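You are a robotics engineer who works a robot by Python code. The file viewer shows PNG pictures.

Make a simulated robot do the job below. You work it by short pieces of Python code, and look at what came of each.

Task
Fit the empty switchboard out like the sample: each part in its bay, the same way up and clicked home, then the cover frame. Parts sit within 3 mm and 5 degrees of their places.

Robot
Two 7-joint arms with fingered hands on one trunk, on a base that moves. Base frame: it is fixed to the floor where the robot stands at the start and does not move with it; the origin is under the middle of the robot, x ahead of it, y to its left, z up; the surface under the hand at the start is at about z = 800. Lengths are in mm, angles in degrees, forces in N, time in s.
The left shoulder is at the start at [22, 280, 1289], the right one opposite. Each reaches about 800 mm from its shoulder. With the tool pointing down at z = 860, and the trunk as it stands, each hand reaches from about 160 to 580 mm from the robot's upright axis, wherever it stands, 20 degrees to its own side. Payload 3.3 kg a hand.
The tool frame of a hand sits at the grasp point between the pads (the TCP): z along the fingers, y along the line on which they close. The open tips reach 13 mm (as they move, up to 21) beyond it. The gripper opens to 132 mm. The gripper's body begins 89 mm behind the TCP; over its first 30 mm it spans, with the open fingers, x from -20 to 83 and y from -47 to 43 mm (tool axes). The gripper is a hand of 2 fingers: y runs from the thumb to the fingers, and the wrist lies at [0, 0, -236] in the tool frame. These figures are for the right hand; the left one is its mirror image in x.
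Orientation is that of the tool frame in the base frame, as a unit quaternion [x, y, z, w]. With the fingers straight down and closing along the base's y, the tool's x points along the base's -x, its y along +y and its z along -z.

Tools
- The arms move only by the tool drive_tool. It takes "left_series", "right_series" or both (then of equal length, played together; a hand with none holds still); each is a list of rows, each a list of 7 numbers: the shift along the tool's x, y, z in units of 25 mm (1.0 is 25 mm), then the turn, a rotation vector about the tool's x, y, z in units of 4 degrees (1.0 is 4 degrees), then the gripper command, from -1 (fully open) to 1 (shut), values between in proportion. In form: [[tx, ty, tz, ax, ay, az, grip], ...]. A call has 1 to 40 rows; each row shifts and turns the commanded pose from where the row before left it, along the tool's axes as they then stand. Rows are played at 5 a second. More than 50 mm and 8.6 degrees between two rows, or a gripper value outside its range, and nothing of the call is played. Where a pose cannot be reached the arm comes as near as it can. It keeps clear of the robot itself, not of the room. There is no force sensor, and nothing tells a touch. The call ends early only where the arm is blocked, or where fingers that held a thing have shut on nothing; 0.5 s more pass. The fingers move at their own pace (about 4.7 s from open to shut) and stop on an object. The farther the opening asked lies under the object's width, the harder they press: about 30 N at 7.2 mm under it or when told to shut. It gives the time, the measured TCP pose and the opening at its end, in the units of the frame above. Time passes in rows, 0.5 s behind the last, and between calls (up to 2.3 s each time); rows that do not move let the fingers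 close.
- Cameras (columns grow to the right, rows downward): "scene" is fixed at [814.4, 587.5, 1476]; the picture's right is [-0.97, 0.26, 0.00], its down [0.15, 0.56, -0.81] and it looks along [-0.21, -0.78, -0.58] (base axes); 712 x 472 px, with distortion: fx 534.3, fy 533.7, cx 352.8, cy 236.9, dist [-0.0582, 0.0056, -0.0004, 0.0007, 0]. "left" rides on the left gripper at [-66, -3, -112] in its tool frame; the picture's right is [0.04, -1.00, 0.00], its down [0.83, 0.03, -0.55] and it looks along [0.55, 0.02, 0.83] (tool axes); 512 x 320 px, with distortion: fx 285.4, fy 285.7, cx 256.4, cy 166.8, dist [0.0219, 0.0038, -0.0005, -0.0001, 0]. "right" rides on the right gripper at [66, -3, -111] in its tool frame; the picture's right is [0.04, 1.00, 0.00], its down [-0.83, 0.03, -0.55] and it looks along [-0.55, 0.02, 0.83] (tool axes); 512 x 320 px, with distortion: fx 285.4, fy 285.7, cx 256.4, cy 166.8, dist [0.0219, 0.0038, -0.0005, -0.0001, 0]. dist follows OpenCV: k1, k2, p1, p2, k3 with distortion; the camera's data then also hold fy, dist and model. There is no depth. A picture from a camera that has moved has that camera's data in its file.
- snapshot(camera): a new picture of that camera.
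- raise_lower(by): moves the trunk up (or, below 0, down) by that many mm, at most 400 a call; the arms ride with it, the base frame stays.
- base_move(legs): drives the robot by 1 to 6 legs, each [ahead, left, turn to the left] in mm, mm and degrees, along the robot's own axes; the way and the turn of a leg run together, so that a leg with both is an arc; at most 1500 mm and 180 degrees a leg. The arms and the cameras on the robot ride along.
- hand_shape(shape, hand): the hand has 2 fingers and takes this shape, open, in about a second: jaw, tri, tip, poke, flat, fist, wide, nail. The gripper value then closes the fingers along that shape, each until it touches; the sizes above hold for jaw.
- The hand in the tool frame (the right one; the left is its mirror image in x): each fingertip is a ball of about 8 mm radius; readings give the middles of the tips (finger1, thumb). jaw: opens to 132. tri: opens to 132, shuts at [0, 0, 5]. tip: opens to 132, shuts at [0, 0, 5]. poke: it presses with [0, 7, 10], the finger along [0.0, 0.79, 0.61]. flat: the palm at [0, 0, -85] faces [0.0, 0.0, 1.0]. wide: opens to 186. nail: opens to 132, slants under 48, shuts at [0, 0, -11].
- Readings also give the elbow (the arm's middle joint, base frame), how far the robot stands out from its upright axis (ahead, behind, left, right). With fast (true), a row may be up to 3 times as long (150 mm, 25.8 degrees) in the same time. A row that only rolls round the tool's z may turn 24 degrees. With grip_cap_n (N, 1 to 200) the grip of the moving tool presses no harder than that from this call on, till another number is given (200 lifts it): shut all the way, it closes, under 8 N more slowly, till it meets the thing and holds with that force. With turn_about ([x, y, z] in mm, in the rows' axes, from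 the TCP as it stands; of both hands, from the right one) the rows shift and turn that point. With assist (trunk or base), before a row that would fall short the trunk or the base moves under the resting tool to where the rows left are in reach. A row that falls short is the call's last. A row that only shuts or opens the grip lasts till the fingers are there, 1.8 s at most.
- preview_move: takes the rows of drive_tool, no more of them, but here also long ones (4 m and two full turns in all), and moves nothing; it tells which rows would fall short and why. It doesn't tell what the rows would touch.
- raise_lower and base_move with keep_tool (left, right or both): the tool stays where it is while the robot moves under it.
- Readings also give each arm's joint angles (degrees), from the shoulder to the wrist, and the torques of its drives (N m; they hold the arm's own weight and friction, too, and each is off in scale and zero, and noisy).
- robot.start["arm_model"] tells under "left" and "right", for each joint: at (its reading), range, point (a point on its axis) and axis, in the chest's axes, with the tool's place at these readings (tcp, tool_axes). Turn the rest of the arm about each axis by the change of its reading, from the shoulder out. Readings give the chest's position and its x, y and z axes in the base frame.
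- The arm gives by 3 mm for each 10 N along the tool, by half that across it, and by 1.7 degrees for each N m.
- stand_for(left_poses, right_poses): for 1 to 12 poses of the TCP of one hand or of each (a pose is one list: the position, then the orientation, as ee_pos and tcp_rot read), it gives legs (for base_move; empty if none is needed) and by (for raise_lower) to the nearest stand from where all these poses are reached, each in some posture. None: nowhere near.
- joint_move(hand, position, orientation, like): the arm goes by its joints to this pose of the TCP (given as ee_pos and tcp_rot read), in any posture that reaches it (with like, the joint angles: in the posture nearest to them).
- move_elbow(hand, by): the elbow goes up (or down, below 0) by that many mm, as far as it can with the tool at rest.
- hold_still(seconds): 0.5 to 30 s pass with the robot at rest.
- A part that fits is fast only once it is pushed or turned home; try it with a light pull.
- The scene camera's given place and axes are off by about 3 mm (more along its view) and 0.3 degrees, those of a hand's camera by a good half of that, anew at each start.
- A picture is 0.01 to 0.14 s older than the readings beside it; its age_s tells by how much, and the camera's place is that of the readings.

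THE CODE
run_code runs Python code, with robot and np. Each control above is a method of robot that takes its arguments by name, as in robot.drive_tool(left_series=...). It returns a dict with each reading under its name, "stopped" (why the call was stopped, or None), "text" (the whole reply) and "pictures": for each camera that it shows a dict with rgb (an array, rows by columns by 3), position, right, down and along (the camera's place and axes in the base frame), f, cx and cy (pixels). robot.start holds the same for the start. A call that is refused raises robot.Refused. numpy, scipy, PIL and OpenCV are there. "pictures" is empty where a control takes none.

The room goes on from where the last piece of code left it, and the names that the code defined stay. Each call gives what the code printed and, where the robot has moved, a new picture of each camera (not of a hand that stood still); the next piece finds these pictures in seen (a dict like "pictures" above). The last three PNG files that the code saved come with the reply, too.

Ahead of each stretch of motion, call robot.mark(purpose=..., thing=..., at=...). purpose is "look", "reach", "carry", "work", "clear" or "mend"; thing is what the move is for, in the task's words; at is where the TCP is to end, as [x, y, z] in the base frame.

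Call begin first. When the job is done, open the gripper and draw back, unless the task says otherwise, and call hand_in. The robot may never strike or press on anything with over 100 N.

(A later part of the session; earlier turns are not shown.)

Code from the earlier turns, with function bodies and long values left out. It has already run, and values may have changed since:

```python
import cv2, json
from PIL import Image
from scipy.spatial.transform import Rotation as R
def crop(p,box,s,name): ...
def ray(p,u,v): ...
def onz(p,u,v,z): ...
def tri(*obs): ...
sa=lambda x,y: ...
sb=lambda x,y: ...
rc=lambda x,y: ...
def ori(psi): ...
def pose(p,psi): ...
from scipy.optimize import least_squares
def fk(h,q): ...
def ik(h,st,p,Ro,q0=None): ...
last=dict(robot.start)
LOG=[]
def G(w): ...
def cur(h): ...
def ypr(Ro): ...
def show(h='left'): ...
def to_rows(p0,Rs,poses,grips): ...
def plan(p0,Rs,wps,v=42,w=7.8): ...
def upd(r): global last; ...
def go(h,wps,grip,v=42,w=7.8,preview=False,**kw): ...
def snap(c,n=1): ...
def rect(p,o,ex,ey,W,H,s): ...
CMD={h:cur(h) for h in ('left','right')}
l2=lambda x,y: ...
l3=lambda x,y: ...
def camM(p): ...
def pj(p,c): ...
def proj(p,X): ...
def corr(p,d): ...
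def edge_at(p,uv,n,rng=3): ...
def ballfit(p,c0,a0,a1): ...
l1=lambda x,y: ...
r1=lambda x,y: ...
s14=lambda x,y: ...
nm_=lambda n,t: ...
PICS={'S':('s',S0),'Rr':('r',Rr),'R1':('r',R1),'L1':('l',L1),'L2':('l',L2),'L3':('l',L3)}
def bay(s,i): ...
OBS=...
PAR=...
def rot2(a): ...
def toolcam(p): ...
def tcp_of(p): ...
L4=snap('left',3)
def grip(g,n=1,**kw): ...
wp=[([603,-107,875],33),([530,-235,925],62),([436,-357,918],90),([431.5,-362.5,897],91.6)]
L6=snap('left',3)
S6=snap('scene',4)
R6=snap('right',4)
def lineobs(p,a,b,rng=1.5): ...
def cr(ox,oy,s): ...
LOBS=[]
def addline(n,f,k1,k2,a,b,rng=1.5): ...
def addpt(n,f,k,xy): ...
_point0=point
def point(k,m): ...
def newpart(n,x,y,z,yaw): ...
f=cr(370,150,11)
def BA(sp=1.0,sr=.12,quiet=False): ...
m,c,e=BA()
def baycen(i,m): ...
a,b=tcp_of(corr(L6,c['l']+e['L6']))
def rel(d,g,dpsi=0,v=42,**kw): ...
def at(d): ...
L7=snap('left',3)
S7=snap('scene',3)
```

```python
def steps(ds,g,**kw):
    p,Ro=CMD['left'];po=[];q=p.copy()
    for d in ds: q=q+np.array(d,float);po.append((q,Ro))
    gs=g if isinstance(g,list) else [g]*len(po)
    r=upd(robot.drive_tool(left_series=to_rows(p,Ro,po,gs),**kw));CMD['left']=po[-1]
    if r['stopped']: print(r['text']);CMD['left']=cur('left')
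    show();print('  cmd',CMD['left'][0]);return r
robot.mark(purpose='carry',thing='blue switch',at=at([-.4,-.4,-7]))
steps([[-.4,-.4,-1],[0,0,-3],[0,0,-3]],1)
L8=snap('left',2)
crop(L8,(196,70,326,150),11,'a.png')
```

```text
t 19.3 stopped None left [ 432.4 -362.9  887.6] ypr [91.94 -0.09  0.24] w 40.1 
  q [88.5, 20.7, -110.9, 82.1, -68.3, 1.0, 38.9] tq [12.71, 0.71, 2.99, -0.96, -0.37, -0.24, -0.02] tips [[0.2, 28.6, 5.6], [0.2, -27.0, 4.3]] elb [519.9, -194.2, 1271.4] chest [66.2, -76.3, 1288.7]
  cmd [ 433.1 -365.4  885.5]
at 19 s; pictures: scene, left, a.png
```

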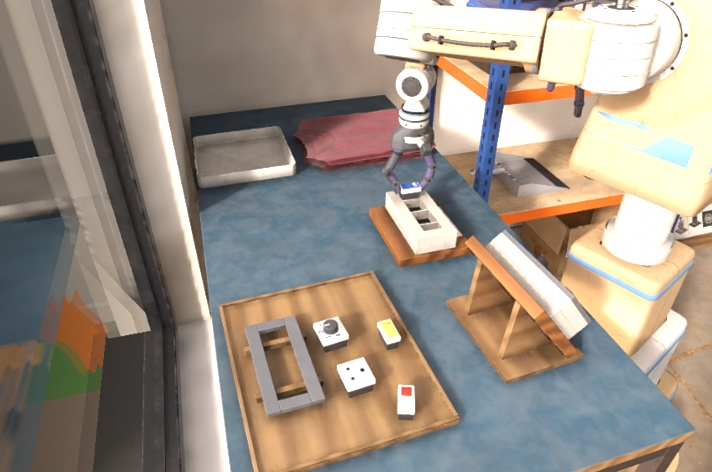

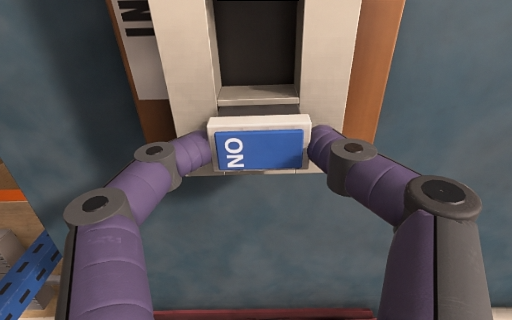

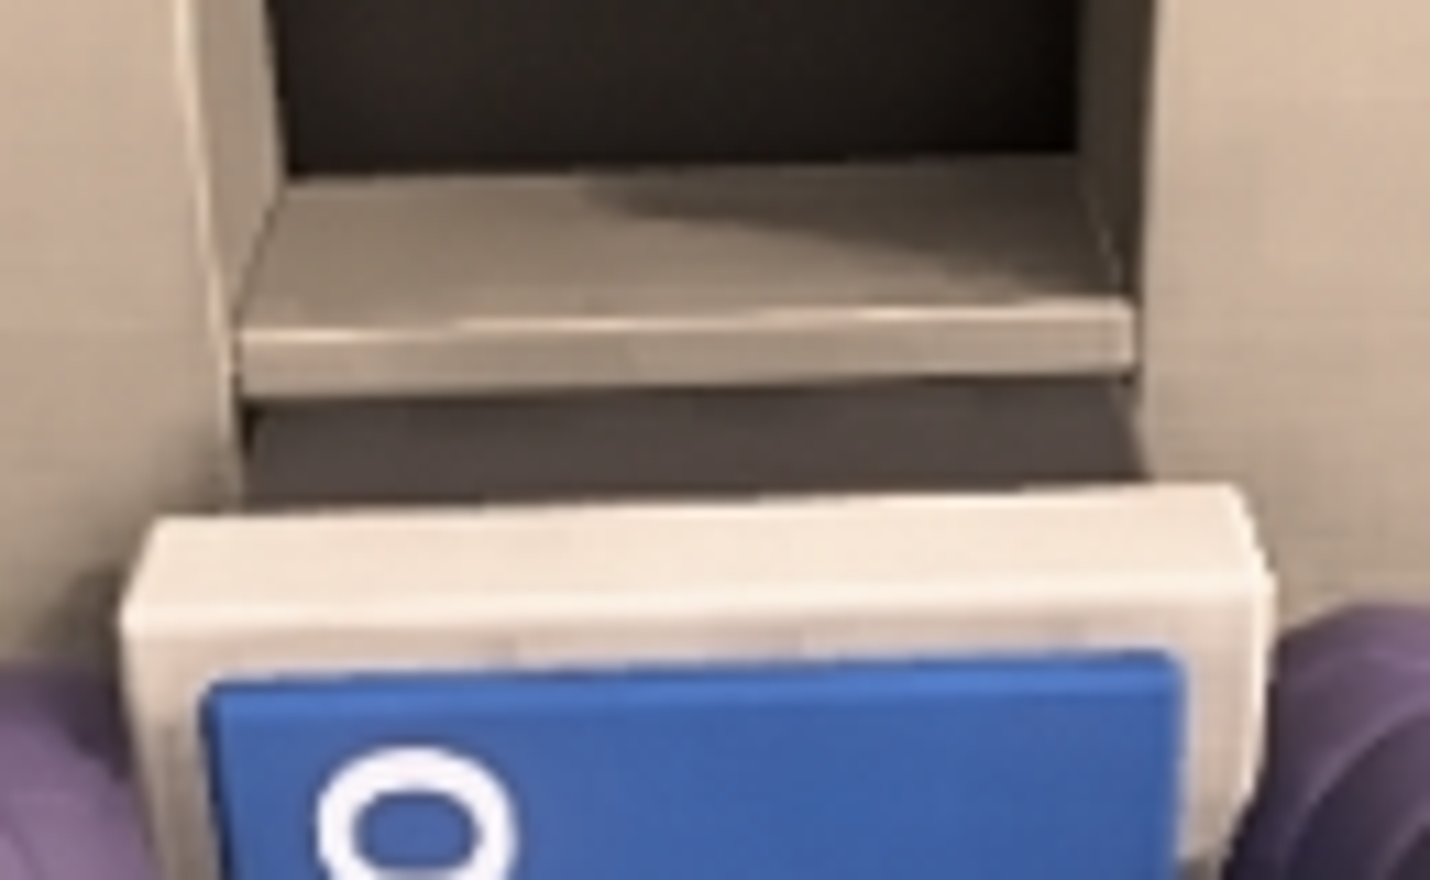

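```python
def wrench(ra,rb):
    q=np.array(rb['left_joint angles']);C=np.array(rb['chest axes']).T
    J=np.array([(fk('left',q+.01*np.eye(7)[i])[0]-fk('left',q)[0])/np.radians(.01)/1000 for i in range(7)])@C.T
    dt=np.array(rb['left_joint torques'])-np.array(ra['left_joint torques']);w=1/np.array([.4,.4,.25,.2,.08,.08,.05])
    return np.linalg.lstsq(J*w[:,None],-dt*w,rcond=None)[0]
print('ext force',wrench(LOG[-2],LOG[-1]))
def boardfit(p,mask=None,hide=(),dbg=None,init=None,extra=()):
    m=PAR;segs=[(('box',-1,1),('box',-1,-1)),(('box',1,1),('box',1,-1)),(('box',-1,-1),('box',1,-1)),(('box',-1,1),('box',1,1))]
    for i in range(4):
        if i in hide: continue
        segs+=[(('floor',-1,2*i),('floor',-1,2*i+1)),(('floor',1,2*i),('floor',1,2*i+1)),(bay(1,2*i),bay(1,2*i+1))]
    segs+=list(extra)
    X=[];D=[]
    for a,b in segs:
        A=point(a,m);B=point(b,m);n=int(np.linalg.norm(B-A)/1.5)
        for t in np.linspace(.05,.95,n): X.append(A+t*(B-A));D.append((B-A)/np.linalg.norm(B-A))
    X=np.array(X);D=np.array(D);d=np.zeros(6) if init is None else init
    for rng in (5,3,1.5,1.5):
        q=corr(p,c['l']+d);uv=proj(q,X);t=proj(q,X+D)-uv;t/=np.linalg.norm(t,axis=1)[:,None];n=np.c_[-t[:,1],t[:,0]]
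        ok=(uv[:,0]>4)&(uv[:,0]<507)&(uv[:,1]>4)&(uv[:,1]<315)&((X-q['position'])@q['along']>30)
        if mask is not None: ok&=~mask(uv)
        ee,g=edge_at(p,uv[ok],n[ok],rng);k=g>12;XX=X[ok][k];nn=n[ok][k];ee=ee[k]
        s=least_squares(lambda x:np.r_[((proj(corr(p,c['l']+x),XX)-ee)*nn).sum(1)/.4,x/[2,2,2,.05,.05,.05]],d,loss='cauchy',f_scale=1.5);d=s.x
    q=corr(p,c['l']+d);a,b=tcp_of(q)
    print('boardfit n',len(ee),'med',round(np.median(abs(s.fun))*.4,2),'d',d,'tcp',a,ypr(b))
    if dbg:
        im=cv2.resize(p['rgb'],None,fx=3,fy=3,interpolation=cv2.INTER_CUBIC)
        for u in proj(q,XX): cv2.circle(im,(int(u[0]*3+1.5),int(u[1]*3+1.5)),1,(0,255,0),-1)
        Image.fromarray(im).save(dbg)
    return q
mk=lambda uv:((uv[:,1]>104.5)&(uv[:,0]>205)&(uv[:,0]<315))|((uv[:,1]>120)&(uv[:,1]<163))|((uv[:,1]>160)&((uv[:,0]<195)|(uv[:,0]>322)))
ex=[(('floor',-1,5),('floor',1,5))]
for p in (L6,L7,L8): q=boardfit(p,mk,hide=(3,),dbg='a.png',extra=ex)
```

```text
ext force [-1.8  -0.44  3.54]
boardfit n 193 med 0.24 d [-2.16 -0.29  0.61  0.    0.61  0.4 ] tcp [ 430.04 -360.05  896.91] [91.31 -0.07 -0.3 ]
boardfit n 190 med 0.24 d [-2.11  1.26 -0.41  0.    0.5   0.28] tcp [ 432.79 -361.59  892.36] [91.91 -0.11 -0.46]
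boardfit n 188 med 0.24 d [-0.53 -0.12 -0.46  0.    0.41  0.31] tcp [ 432.85 -362.67  887.7 ] [91.86 -0.14 -0.47]
at 19 s; pictures: a.png
```

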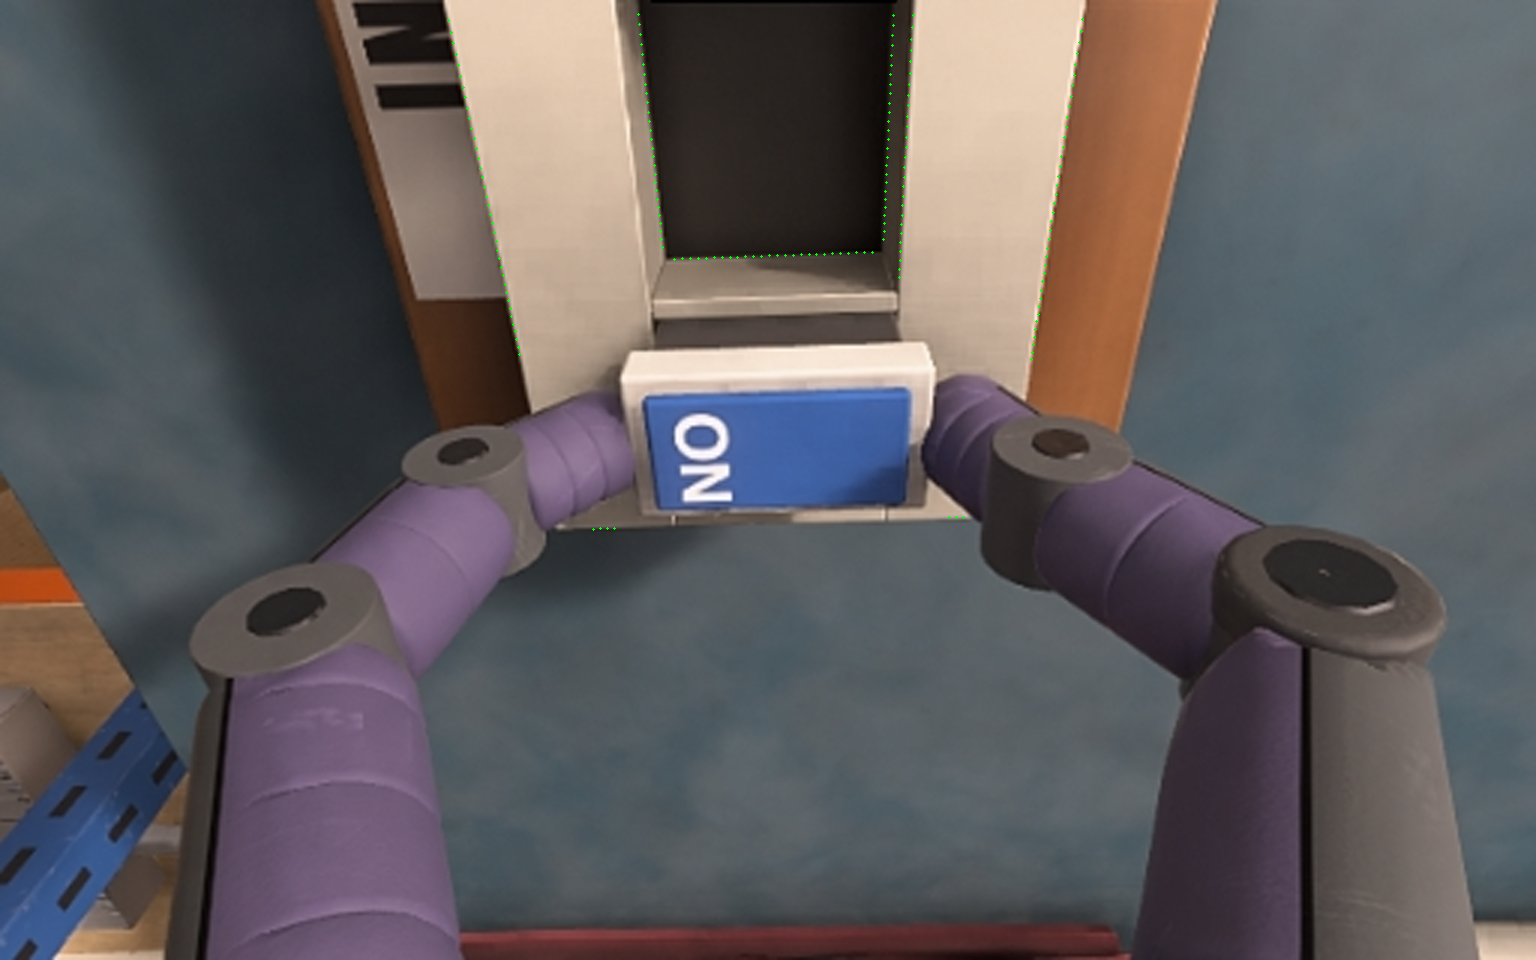

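```python
S8=snap('scene',6);R8=snap('right',8)
crop(S8,(380,165,450,225),15,'a.png')
def cropg(p,box,s,name,g=.55):
    q=dict(p);q['rgb']=(255*(p['rgb']/255.)**g).astype(np.uint8);crop(q,box,s,name)
cropg(R8,(272,258,332,318),18,'b.png')
L8=snap('left',8)
im=np.vstack([p['rgb'][92:122,210:310] for p in (L6,L7,L8)])
cropg({'rgb':im},(0,0,100,90),14,'c.png',.7)
```

```text
at 19 s; pictures: a.png, b.png, c.png
```

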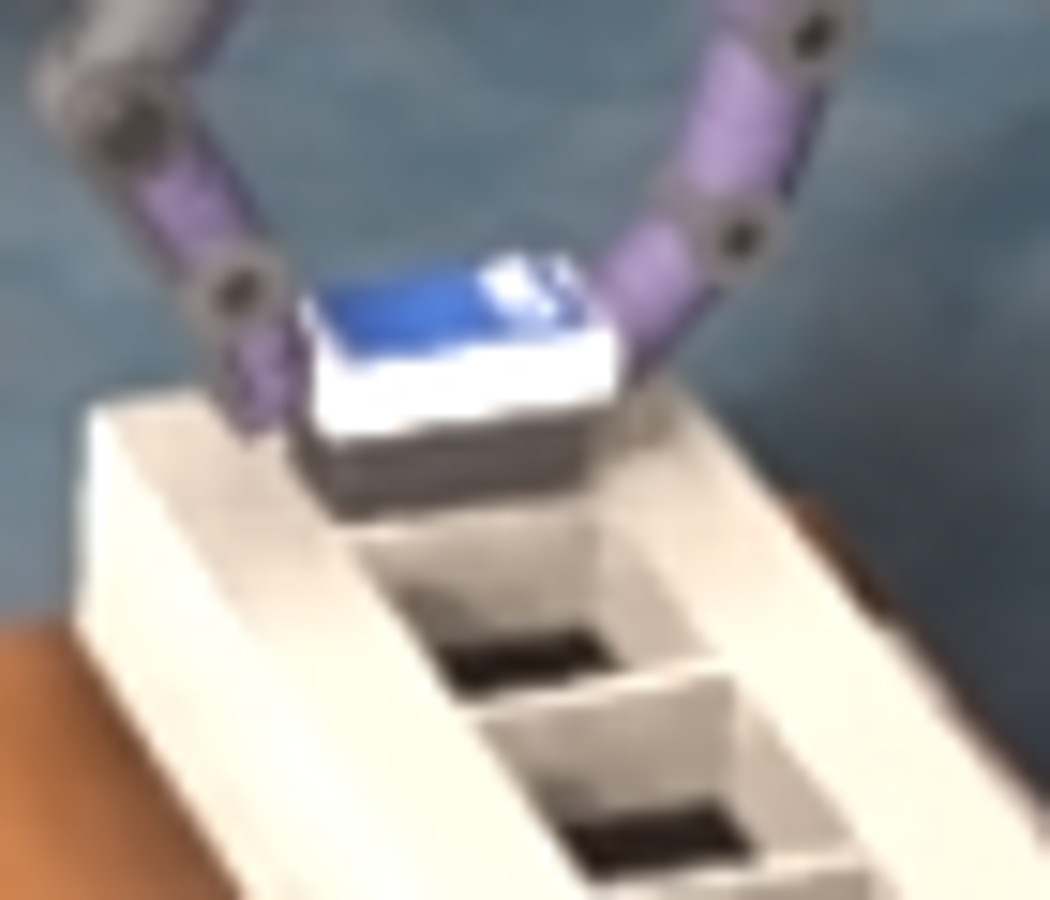

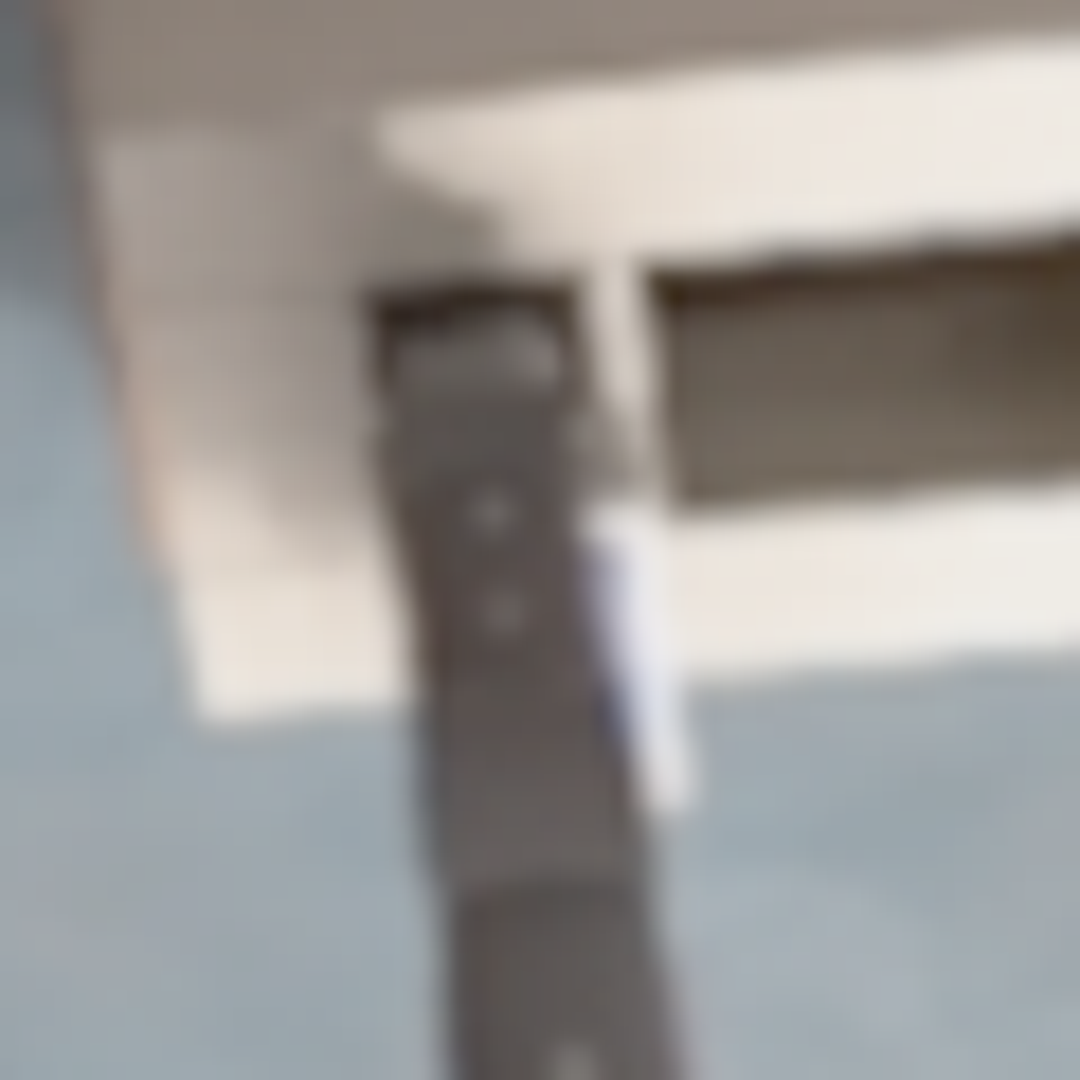

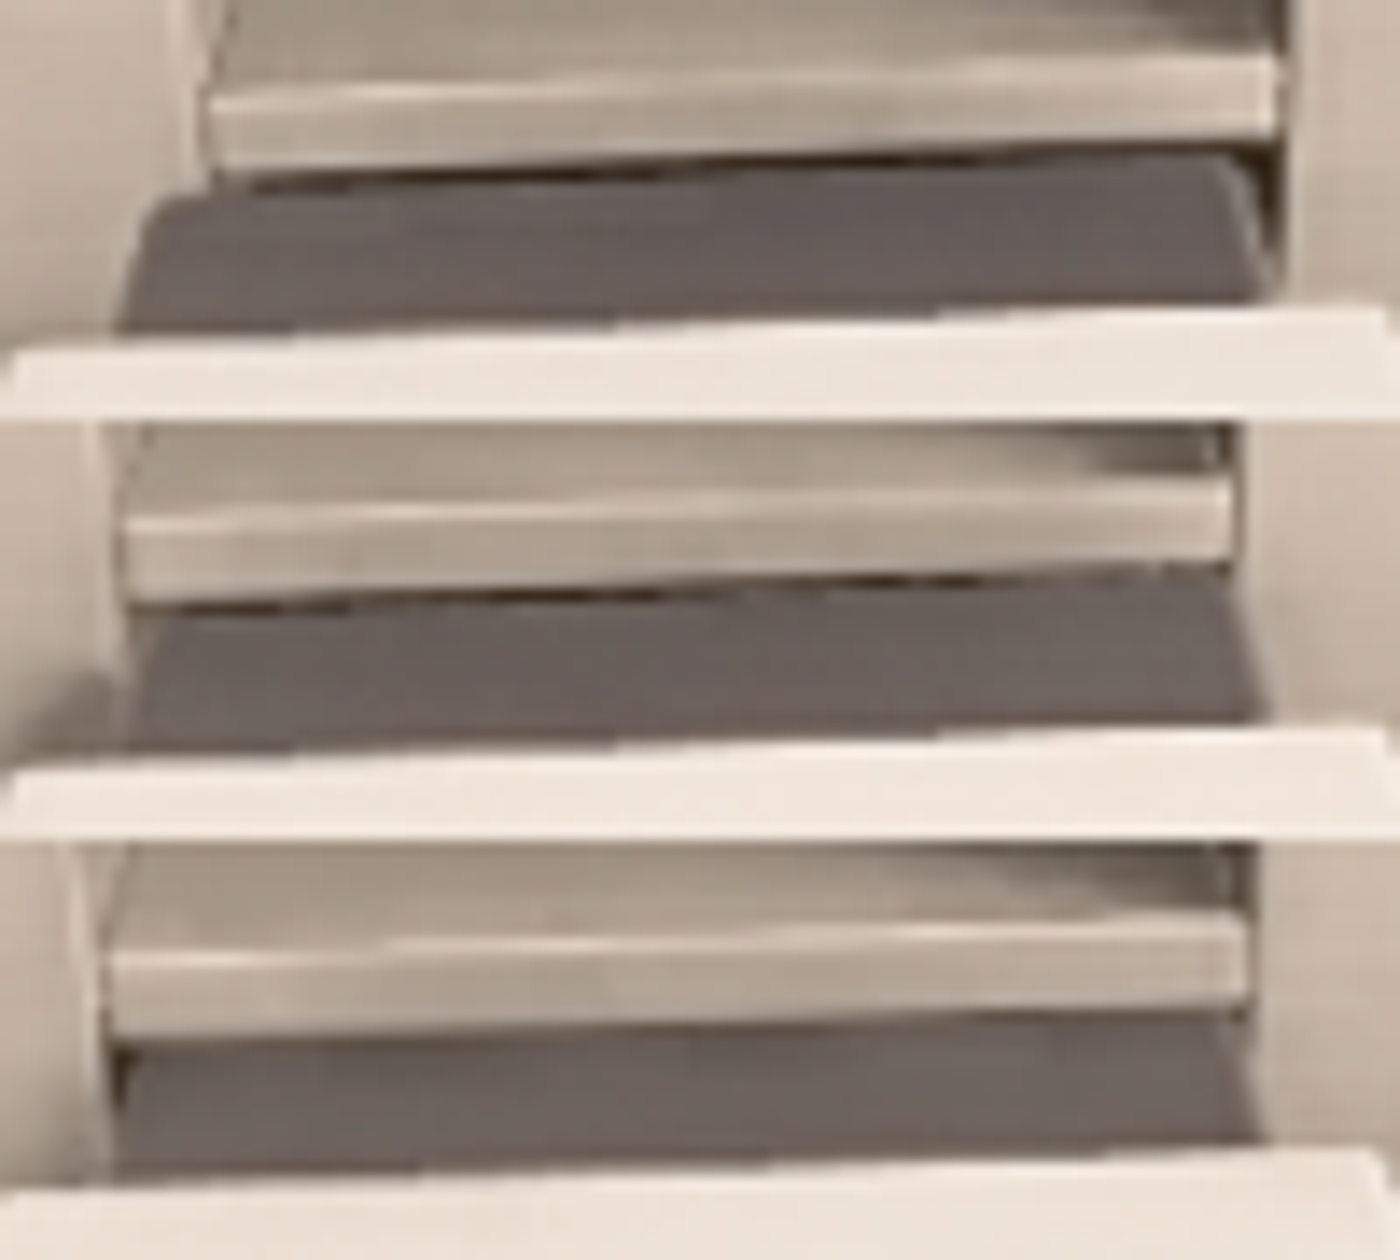

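```python
ref=LOG[-2]
robot.mark(purpose='carry',thing='blue switch',at=at([-.5,0,-5]))
steps([[-.5,0,-2],[0,0,-3]],1)
print('ext force',wrench(ref,last))
L9=snap('left',2);q=boardfit(L9,mk,hide=(3,),extra=ex)
crop(L9,(186,70,336,200),9,'a.png')
```

```text
t 19.9 stopped None left [ 432.  -362.1  881.9] ypr [91.94 -0.08  0.08] w 40.1 
  q [87.9, 20.5, -111.1, 81.4, -67.8, 0.6, 38.6] tq [11.74, -0.32, 3.13, -0.84, -0.13, -0.05, -0.04] tips [[0.2, 28.6, 5.6], [0.2, -27.0, 4.3]] elb [515.1, -192.4, 1266.7] chest [66.0, -76.1, 1288.7]
  cmd [ 432.6 -365.4  880.5]
ext force [-0.63 -0.21  5.26]
boardfit n 185 med 0.13 d [-1.54  1.8  -0.19  0.01  0.66  0.32] tcp [ 432.6  -362.78  882.99] [91.96 -0.1  -0.56]
at 20 s; pictures: scene, left, a.png
```

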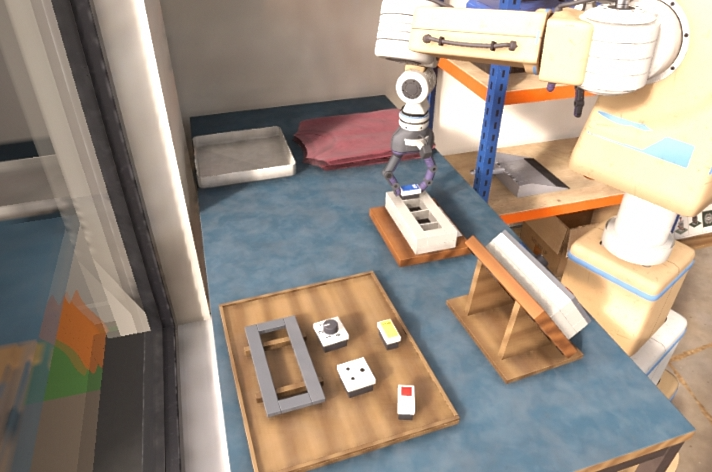

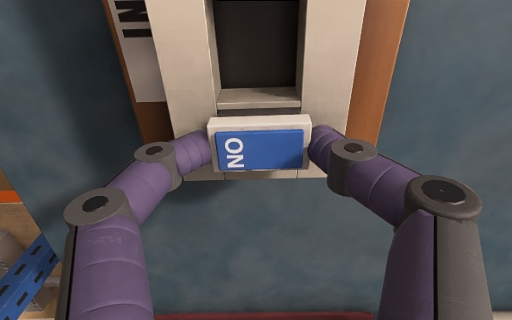

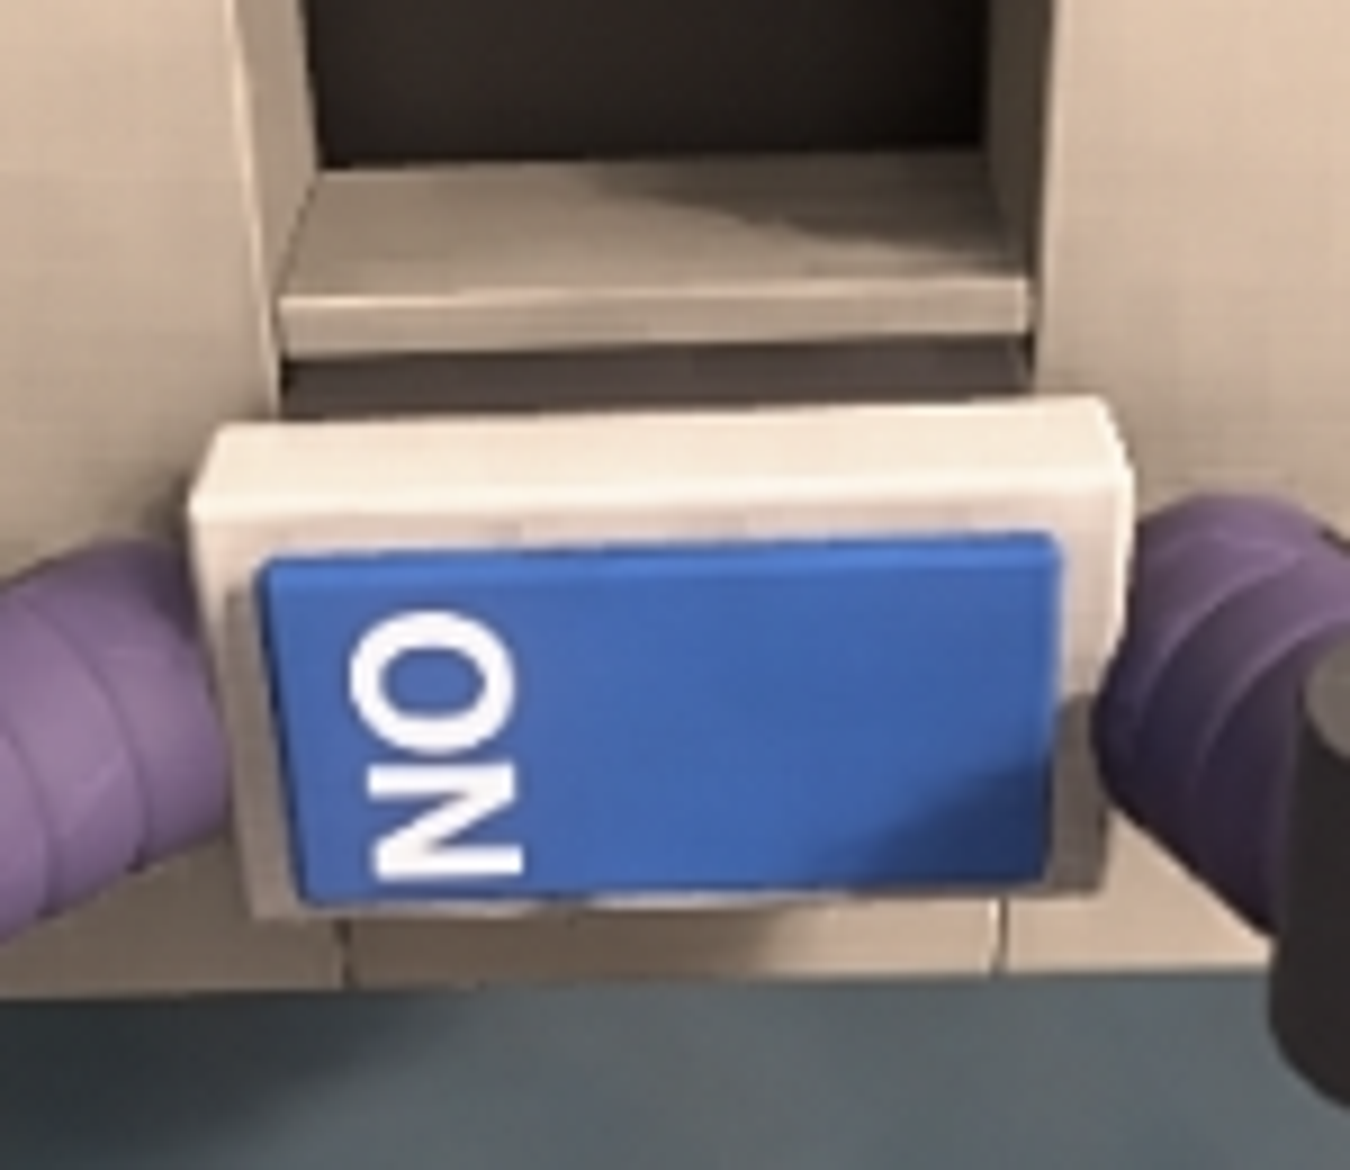

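```python
robot.mark(purpose='work',thing='blue switch',at=at([0,0,-11]))
steps([[0,0,-4],[0,0,-4],[0,0,-3]],1)
print('ext force',wrench(ref,last))
mk=lambda uv:((uv[:,1]>110)&(uv[:,0]>200)&(uv[:,0]<320))|((uv[:,1]>120)&(uv[:,1]<178))|((uv[:,1]>160)&((uv[:,0]<195)|(uv[:,0]>322)))
mk=lambda uv:((uv[:,1]>110)&(uv[:,1]<178))|((uv[:,1]>160)&((uv[:,0]<195)|(uv[:,0]>322)))
L10=snap('left',2);q=boardfit(L10,mk,hide=(3,),extra=ex)
crop(L10,(186,70,336,200),9,'a.png')
crop(snap('scene',4),(380,165,450,225),15,'b.png')
```

```text
t 20.7 stopped None left [ 431.6 -363.9  875.2] ypr [91.95  0.16  0.16] w 40.5 
  q [87.0, 20.2, -111.3, 80.2, -66.9, 0.4, 37.7] tq [8.3, -0.21, 1.61, -0.82, -0.01, -0.13, -0.03] tips [[0.2, 28.6, 5.6], [-0.4, -28.4, 3.4]] elb [514.6, -191.5, 1260.1] chest [64.9, -75.0, 1288.0]
  cmd [ 432.6 -365.4  869.5]
ext force [-0.6   0.39 14.09]
boardfit n 214 med 0.24 d [-1.99  1.49 -0.32 -0.01  0.67  0.27] tcp [ 432.44 -363.55  876.51] [91.95  0.05 -0.39]
at 21 s; pictures: scene, left, a.png, b.png
```

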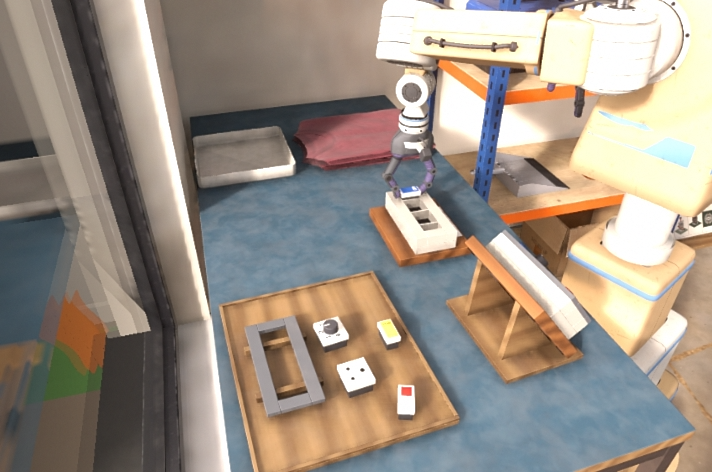

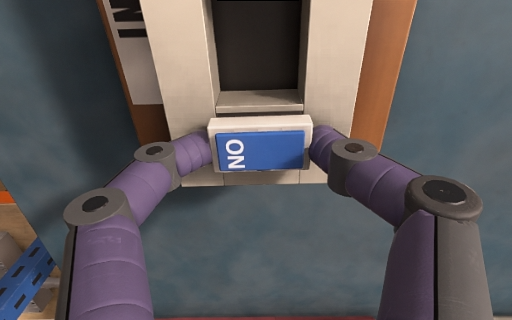

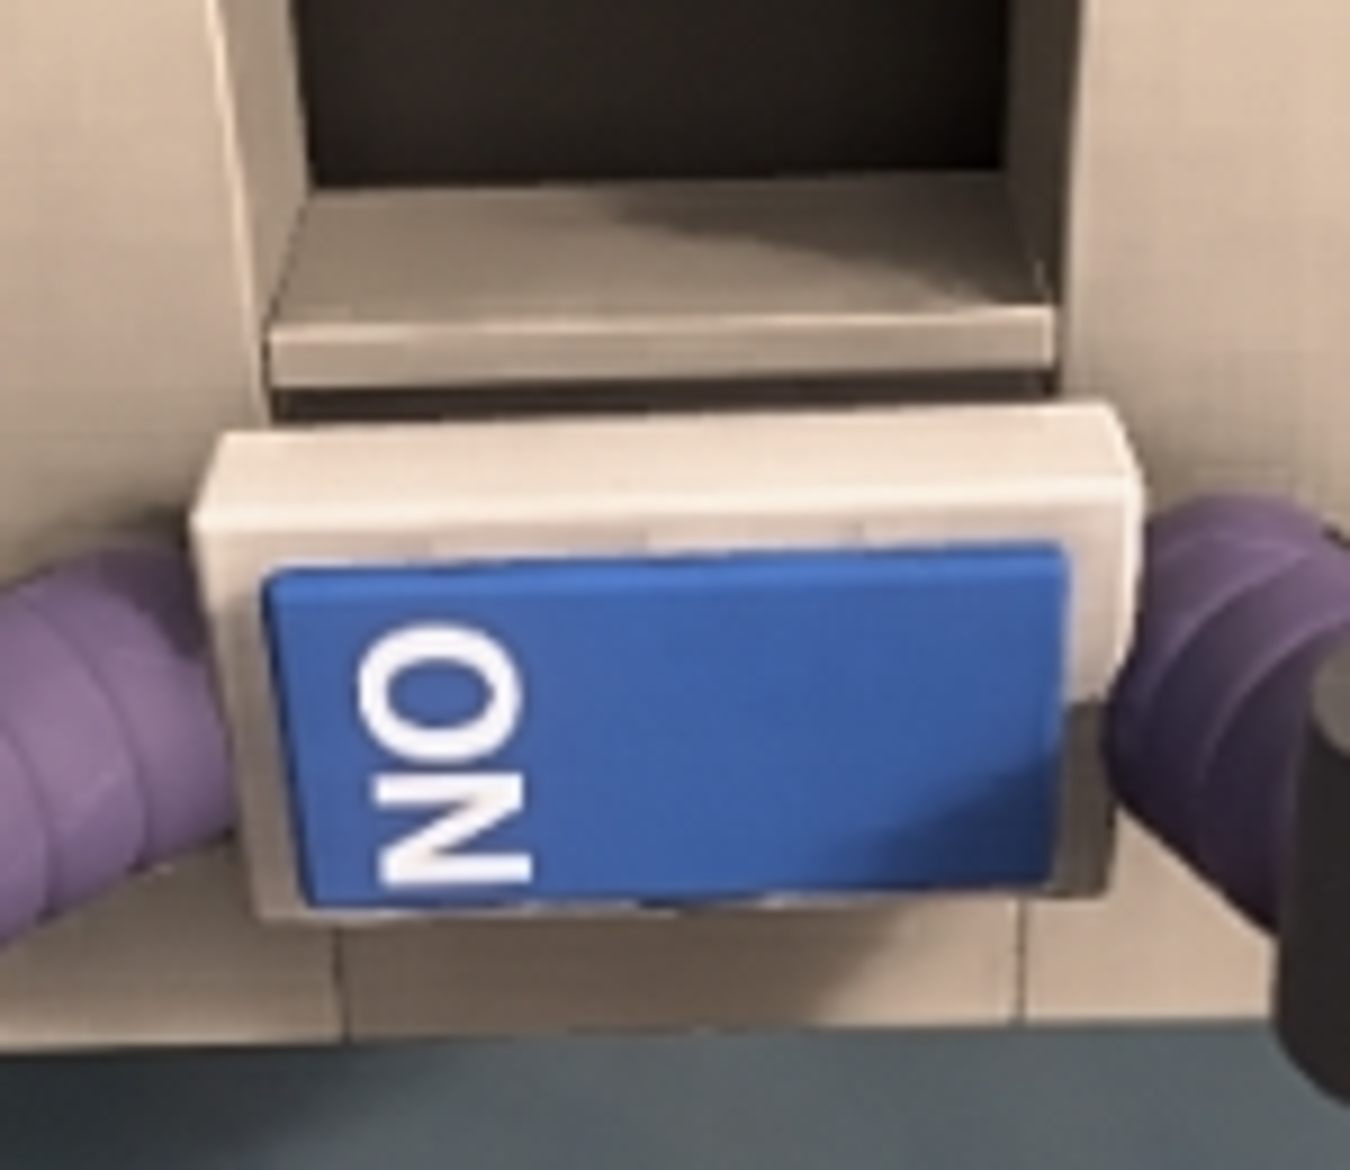

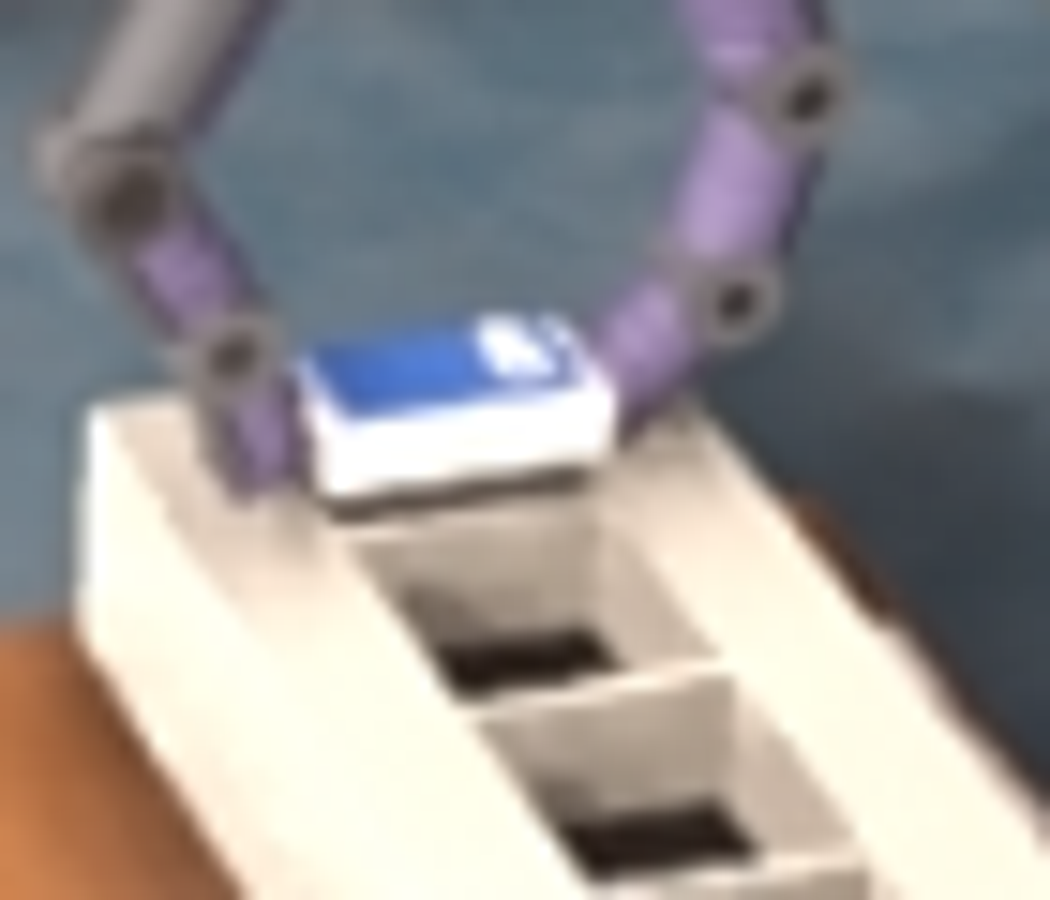

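```python
robot.mark(purpose='work',thing='blue switch',at=[432,-363,873])
steps([[0,.6,-3],[0,.6,-3]],1)
print('ext force',wrench(ref,last))
L11=snap('left',2);q=boardfit(L11,mk,hide=(3,),extra=ex)
crop(L11,(186,70,336,200),9,'a.png')
crop(snap('scene',4),(380,165,450,225),15,'b.png')
```

```text
t 21.6 stopped None left [ 432.1 -363.   875.7] ypr [91.94  0.24  0.09] w 42.7 
  q [86.8, 20.2, -111.3, 80.0, -66.8, 0.2, 37.5] tq [3.21, 0.56, -0.78, -0.19, -0.31, -0.1, 0.04] tips [[0.3, 27.7, 3.6], [-0.4, -28.4, 3.4]] elb [510.5, -192.6, 1260.7] chest [64.4, -74.9, 1287.3]
  cmd [ 432.6 -364.2  863.5]
ext force [-0.81 -0.53 25.43]
boardfit n 210 med 0.24 d [-2.11  1.43 -0.63 -0.02  0.65  0.31] tcp [ 432.39 -363.59  875.83] [91.94  0.14 -0.48]
at 22 s; pictures: scene, a.png, b.png
```

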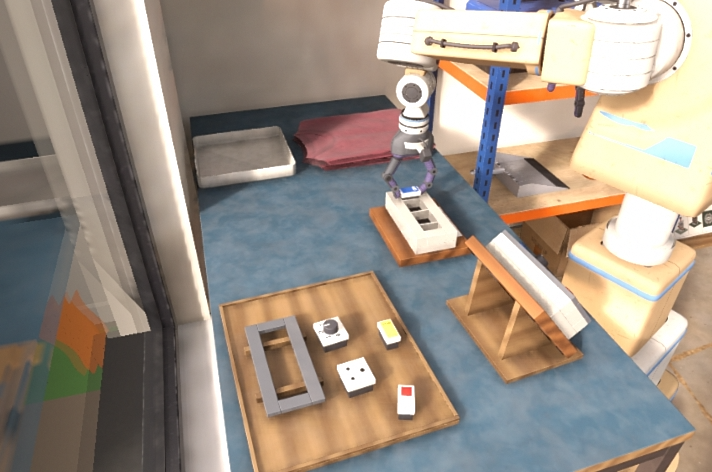

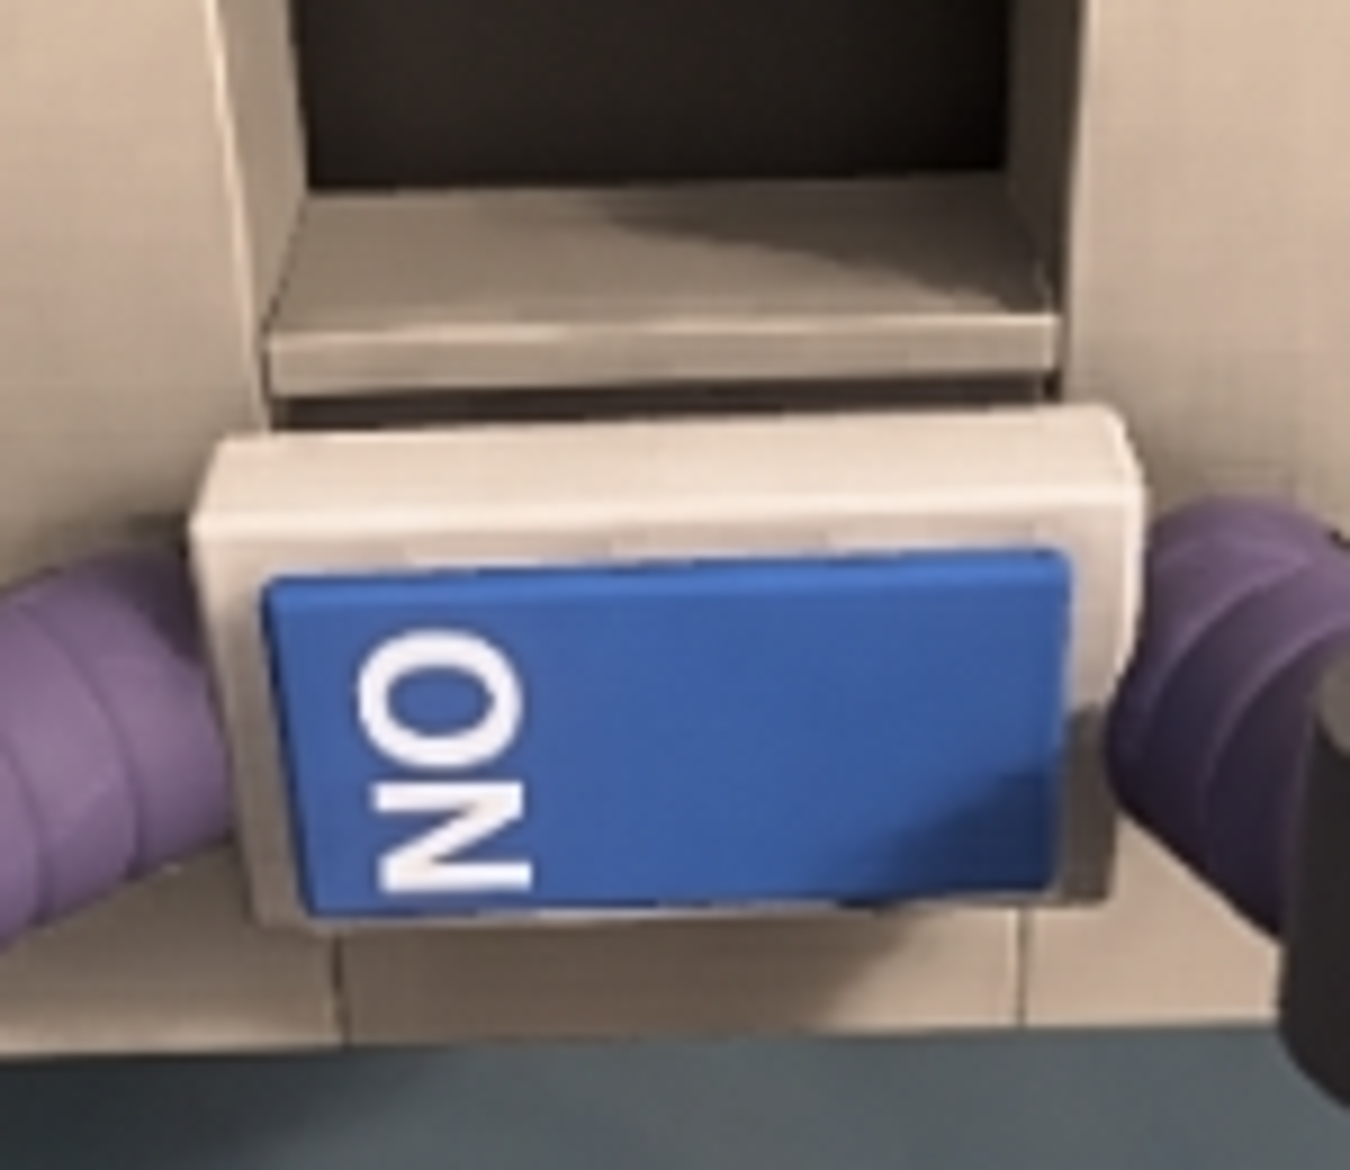

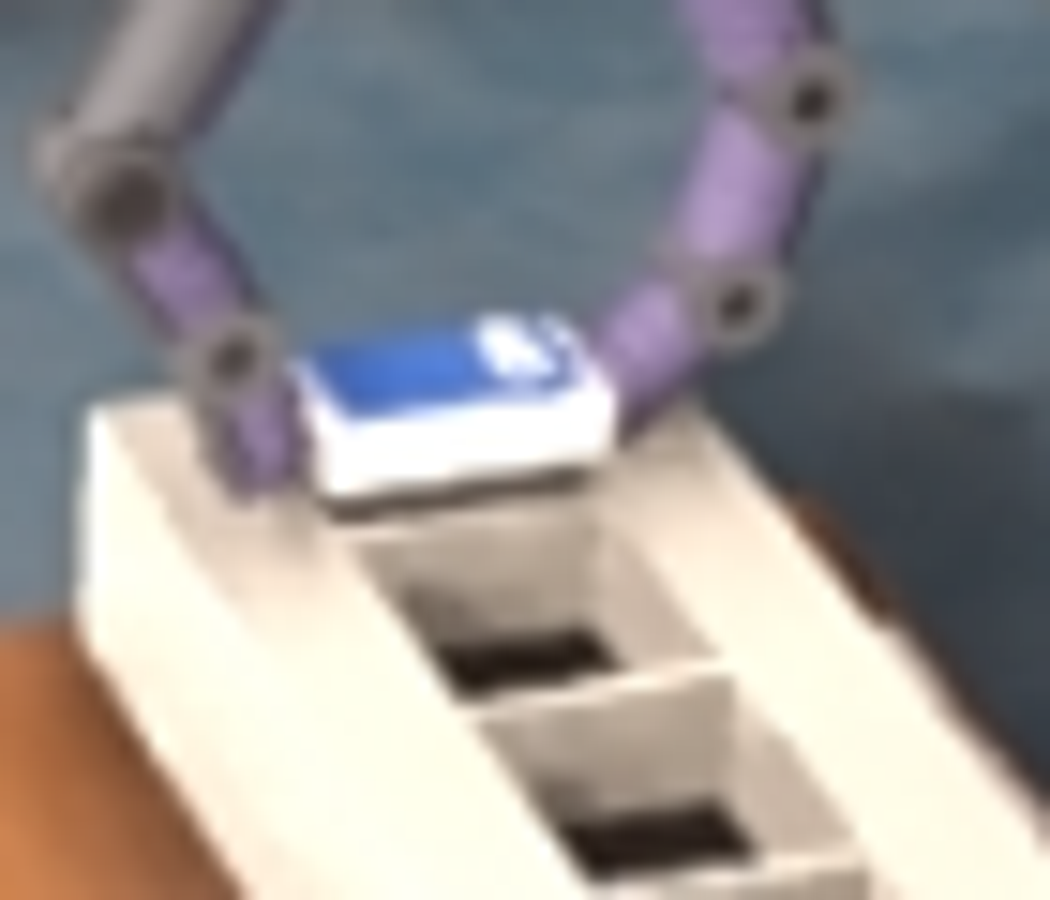

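```python
robot.mark(purpose='work',thing='blue switch',at=[432.6,-364,888])
steps([[0,-.4,7],[0,-.4,6.5],[0,0,0],[0,.2,9],[0,.3,10],[0,0,0],[0,0,-4],[0,.3,-4],[0,.3,-4]],[1,G(51),G(51),G(51),G(51),G(15),G(15),G(15),G(15)])
print('ext force',wrench(ref,last))
L12=snap('left',2);q=boardfit(L12,mk,hide=(3,),extra=ex)
crop(L12,(186,70,336,200),9,'a.png')
crop(snap('scene',4),(380,165,450,225),15,'b.png')
```

```text
t 25.0 stopped None left [ 430.8 -361.1  887.4] ypr [91.94 -0.08  0.08] w 16.3 
  q [88.3, 20.8, -110.1, 82.0, -69.0, 0.7, 38.6] tq [9.71, -0.57, 2.59, -1.04, 0.94, -0.56, -0.03] tips [[-0.6, 15.2, 4.1], [-0.1, -15.9, 3.5]] elb [516.8, -190.4, 1269.4] chest [65.1, -74.1, 1288.0]
  cmd [ 432.6 -363.9  884. ]
ext force [-0.19  3.8  13.88]
boardfit n 177 med 0.24 d [-1.56  0.69  0.02  0.    0.77  0.45] tcp [ 432.11 -361.27  889.24] [91.86 -0.15 -0.79]
at 25 s; pictures: scene, left, a.png, b.png
```

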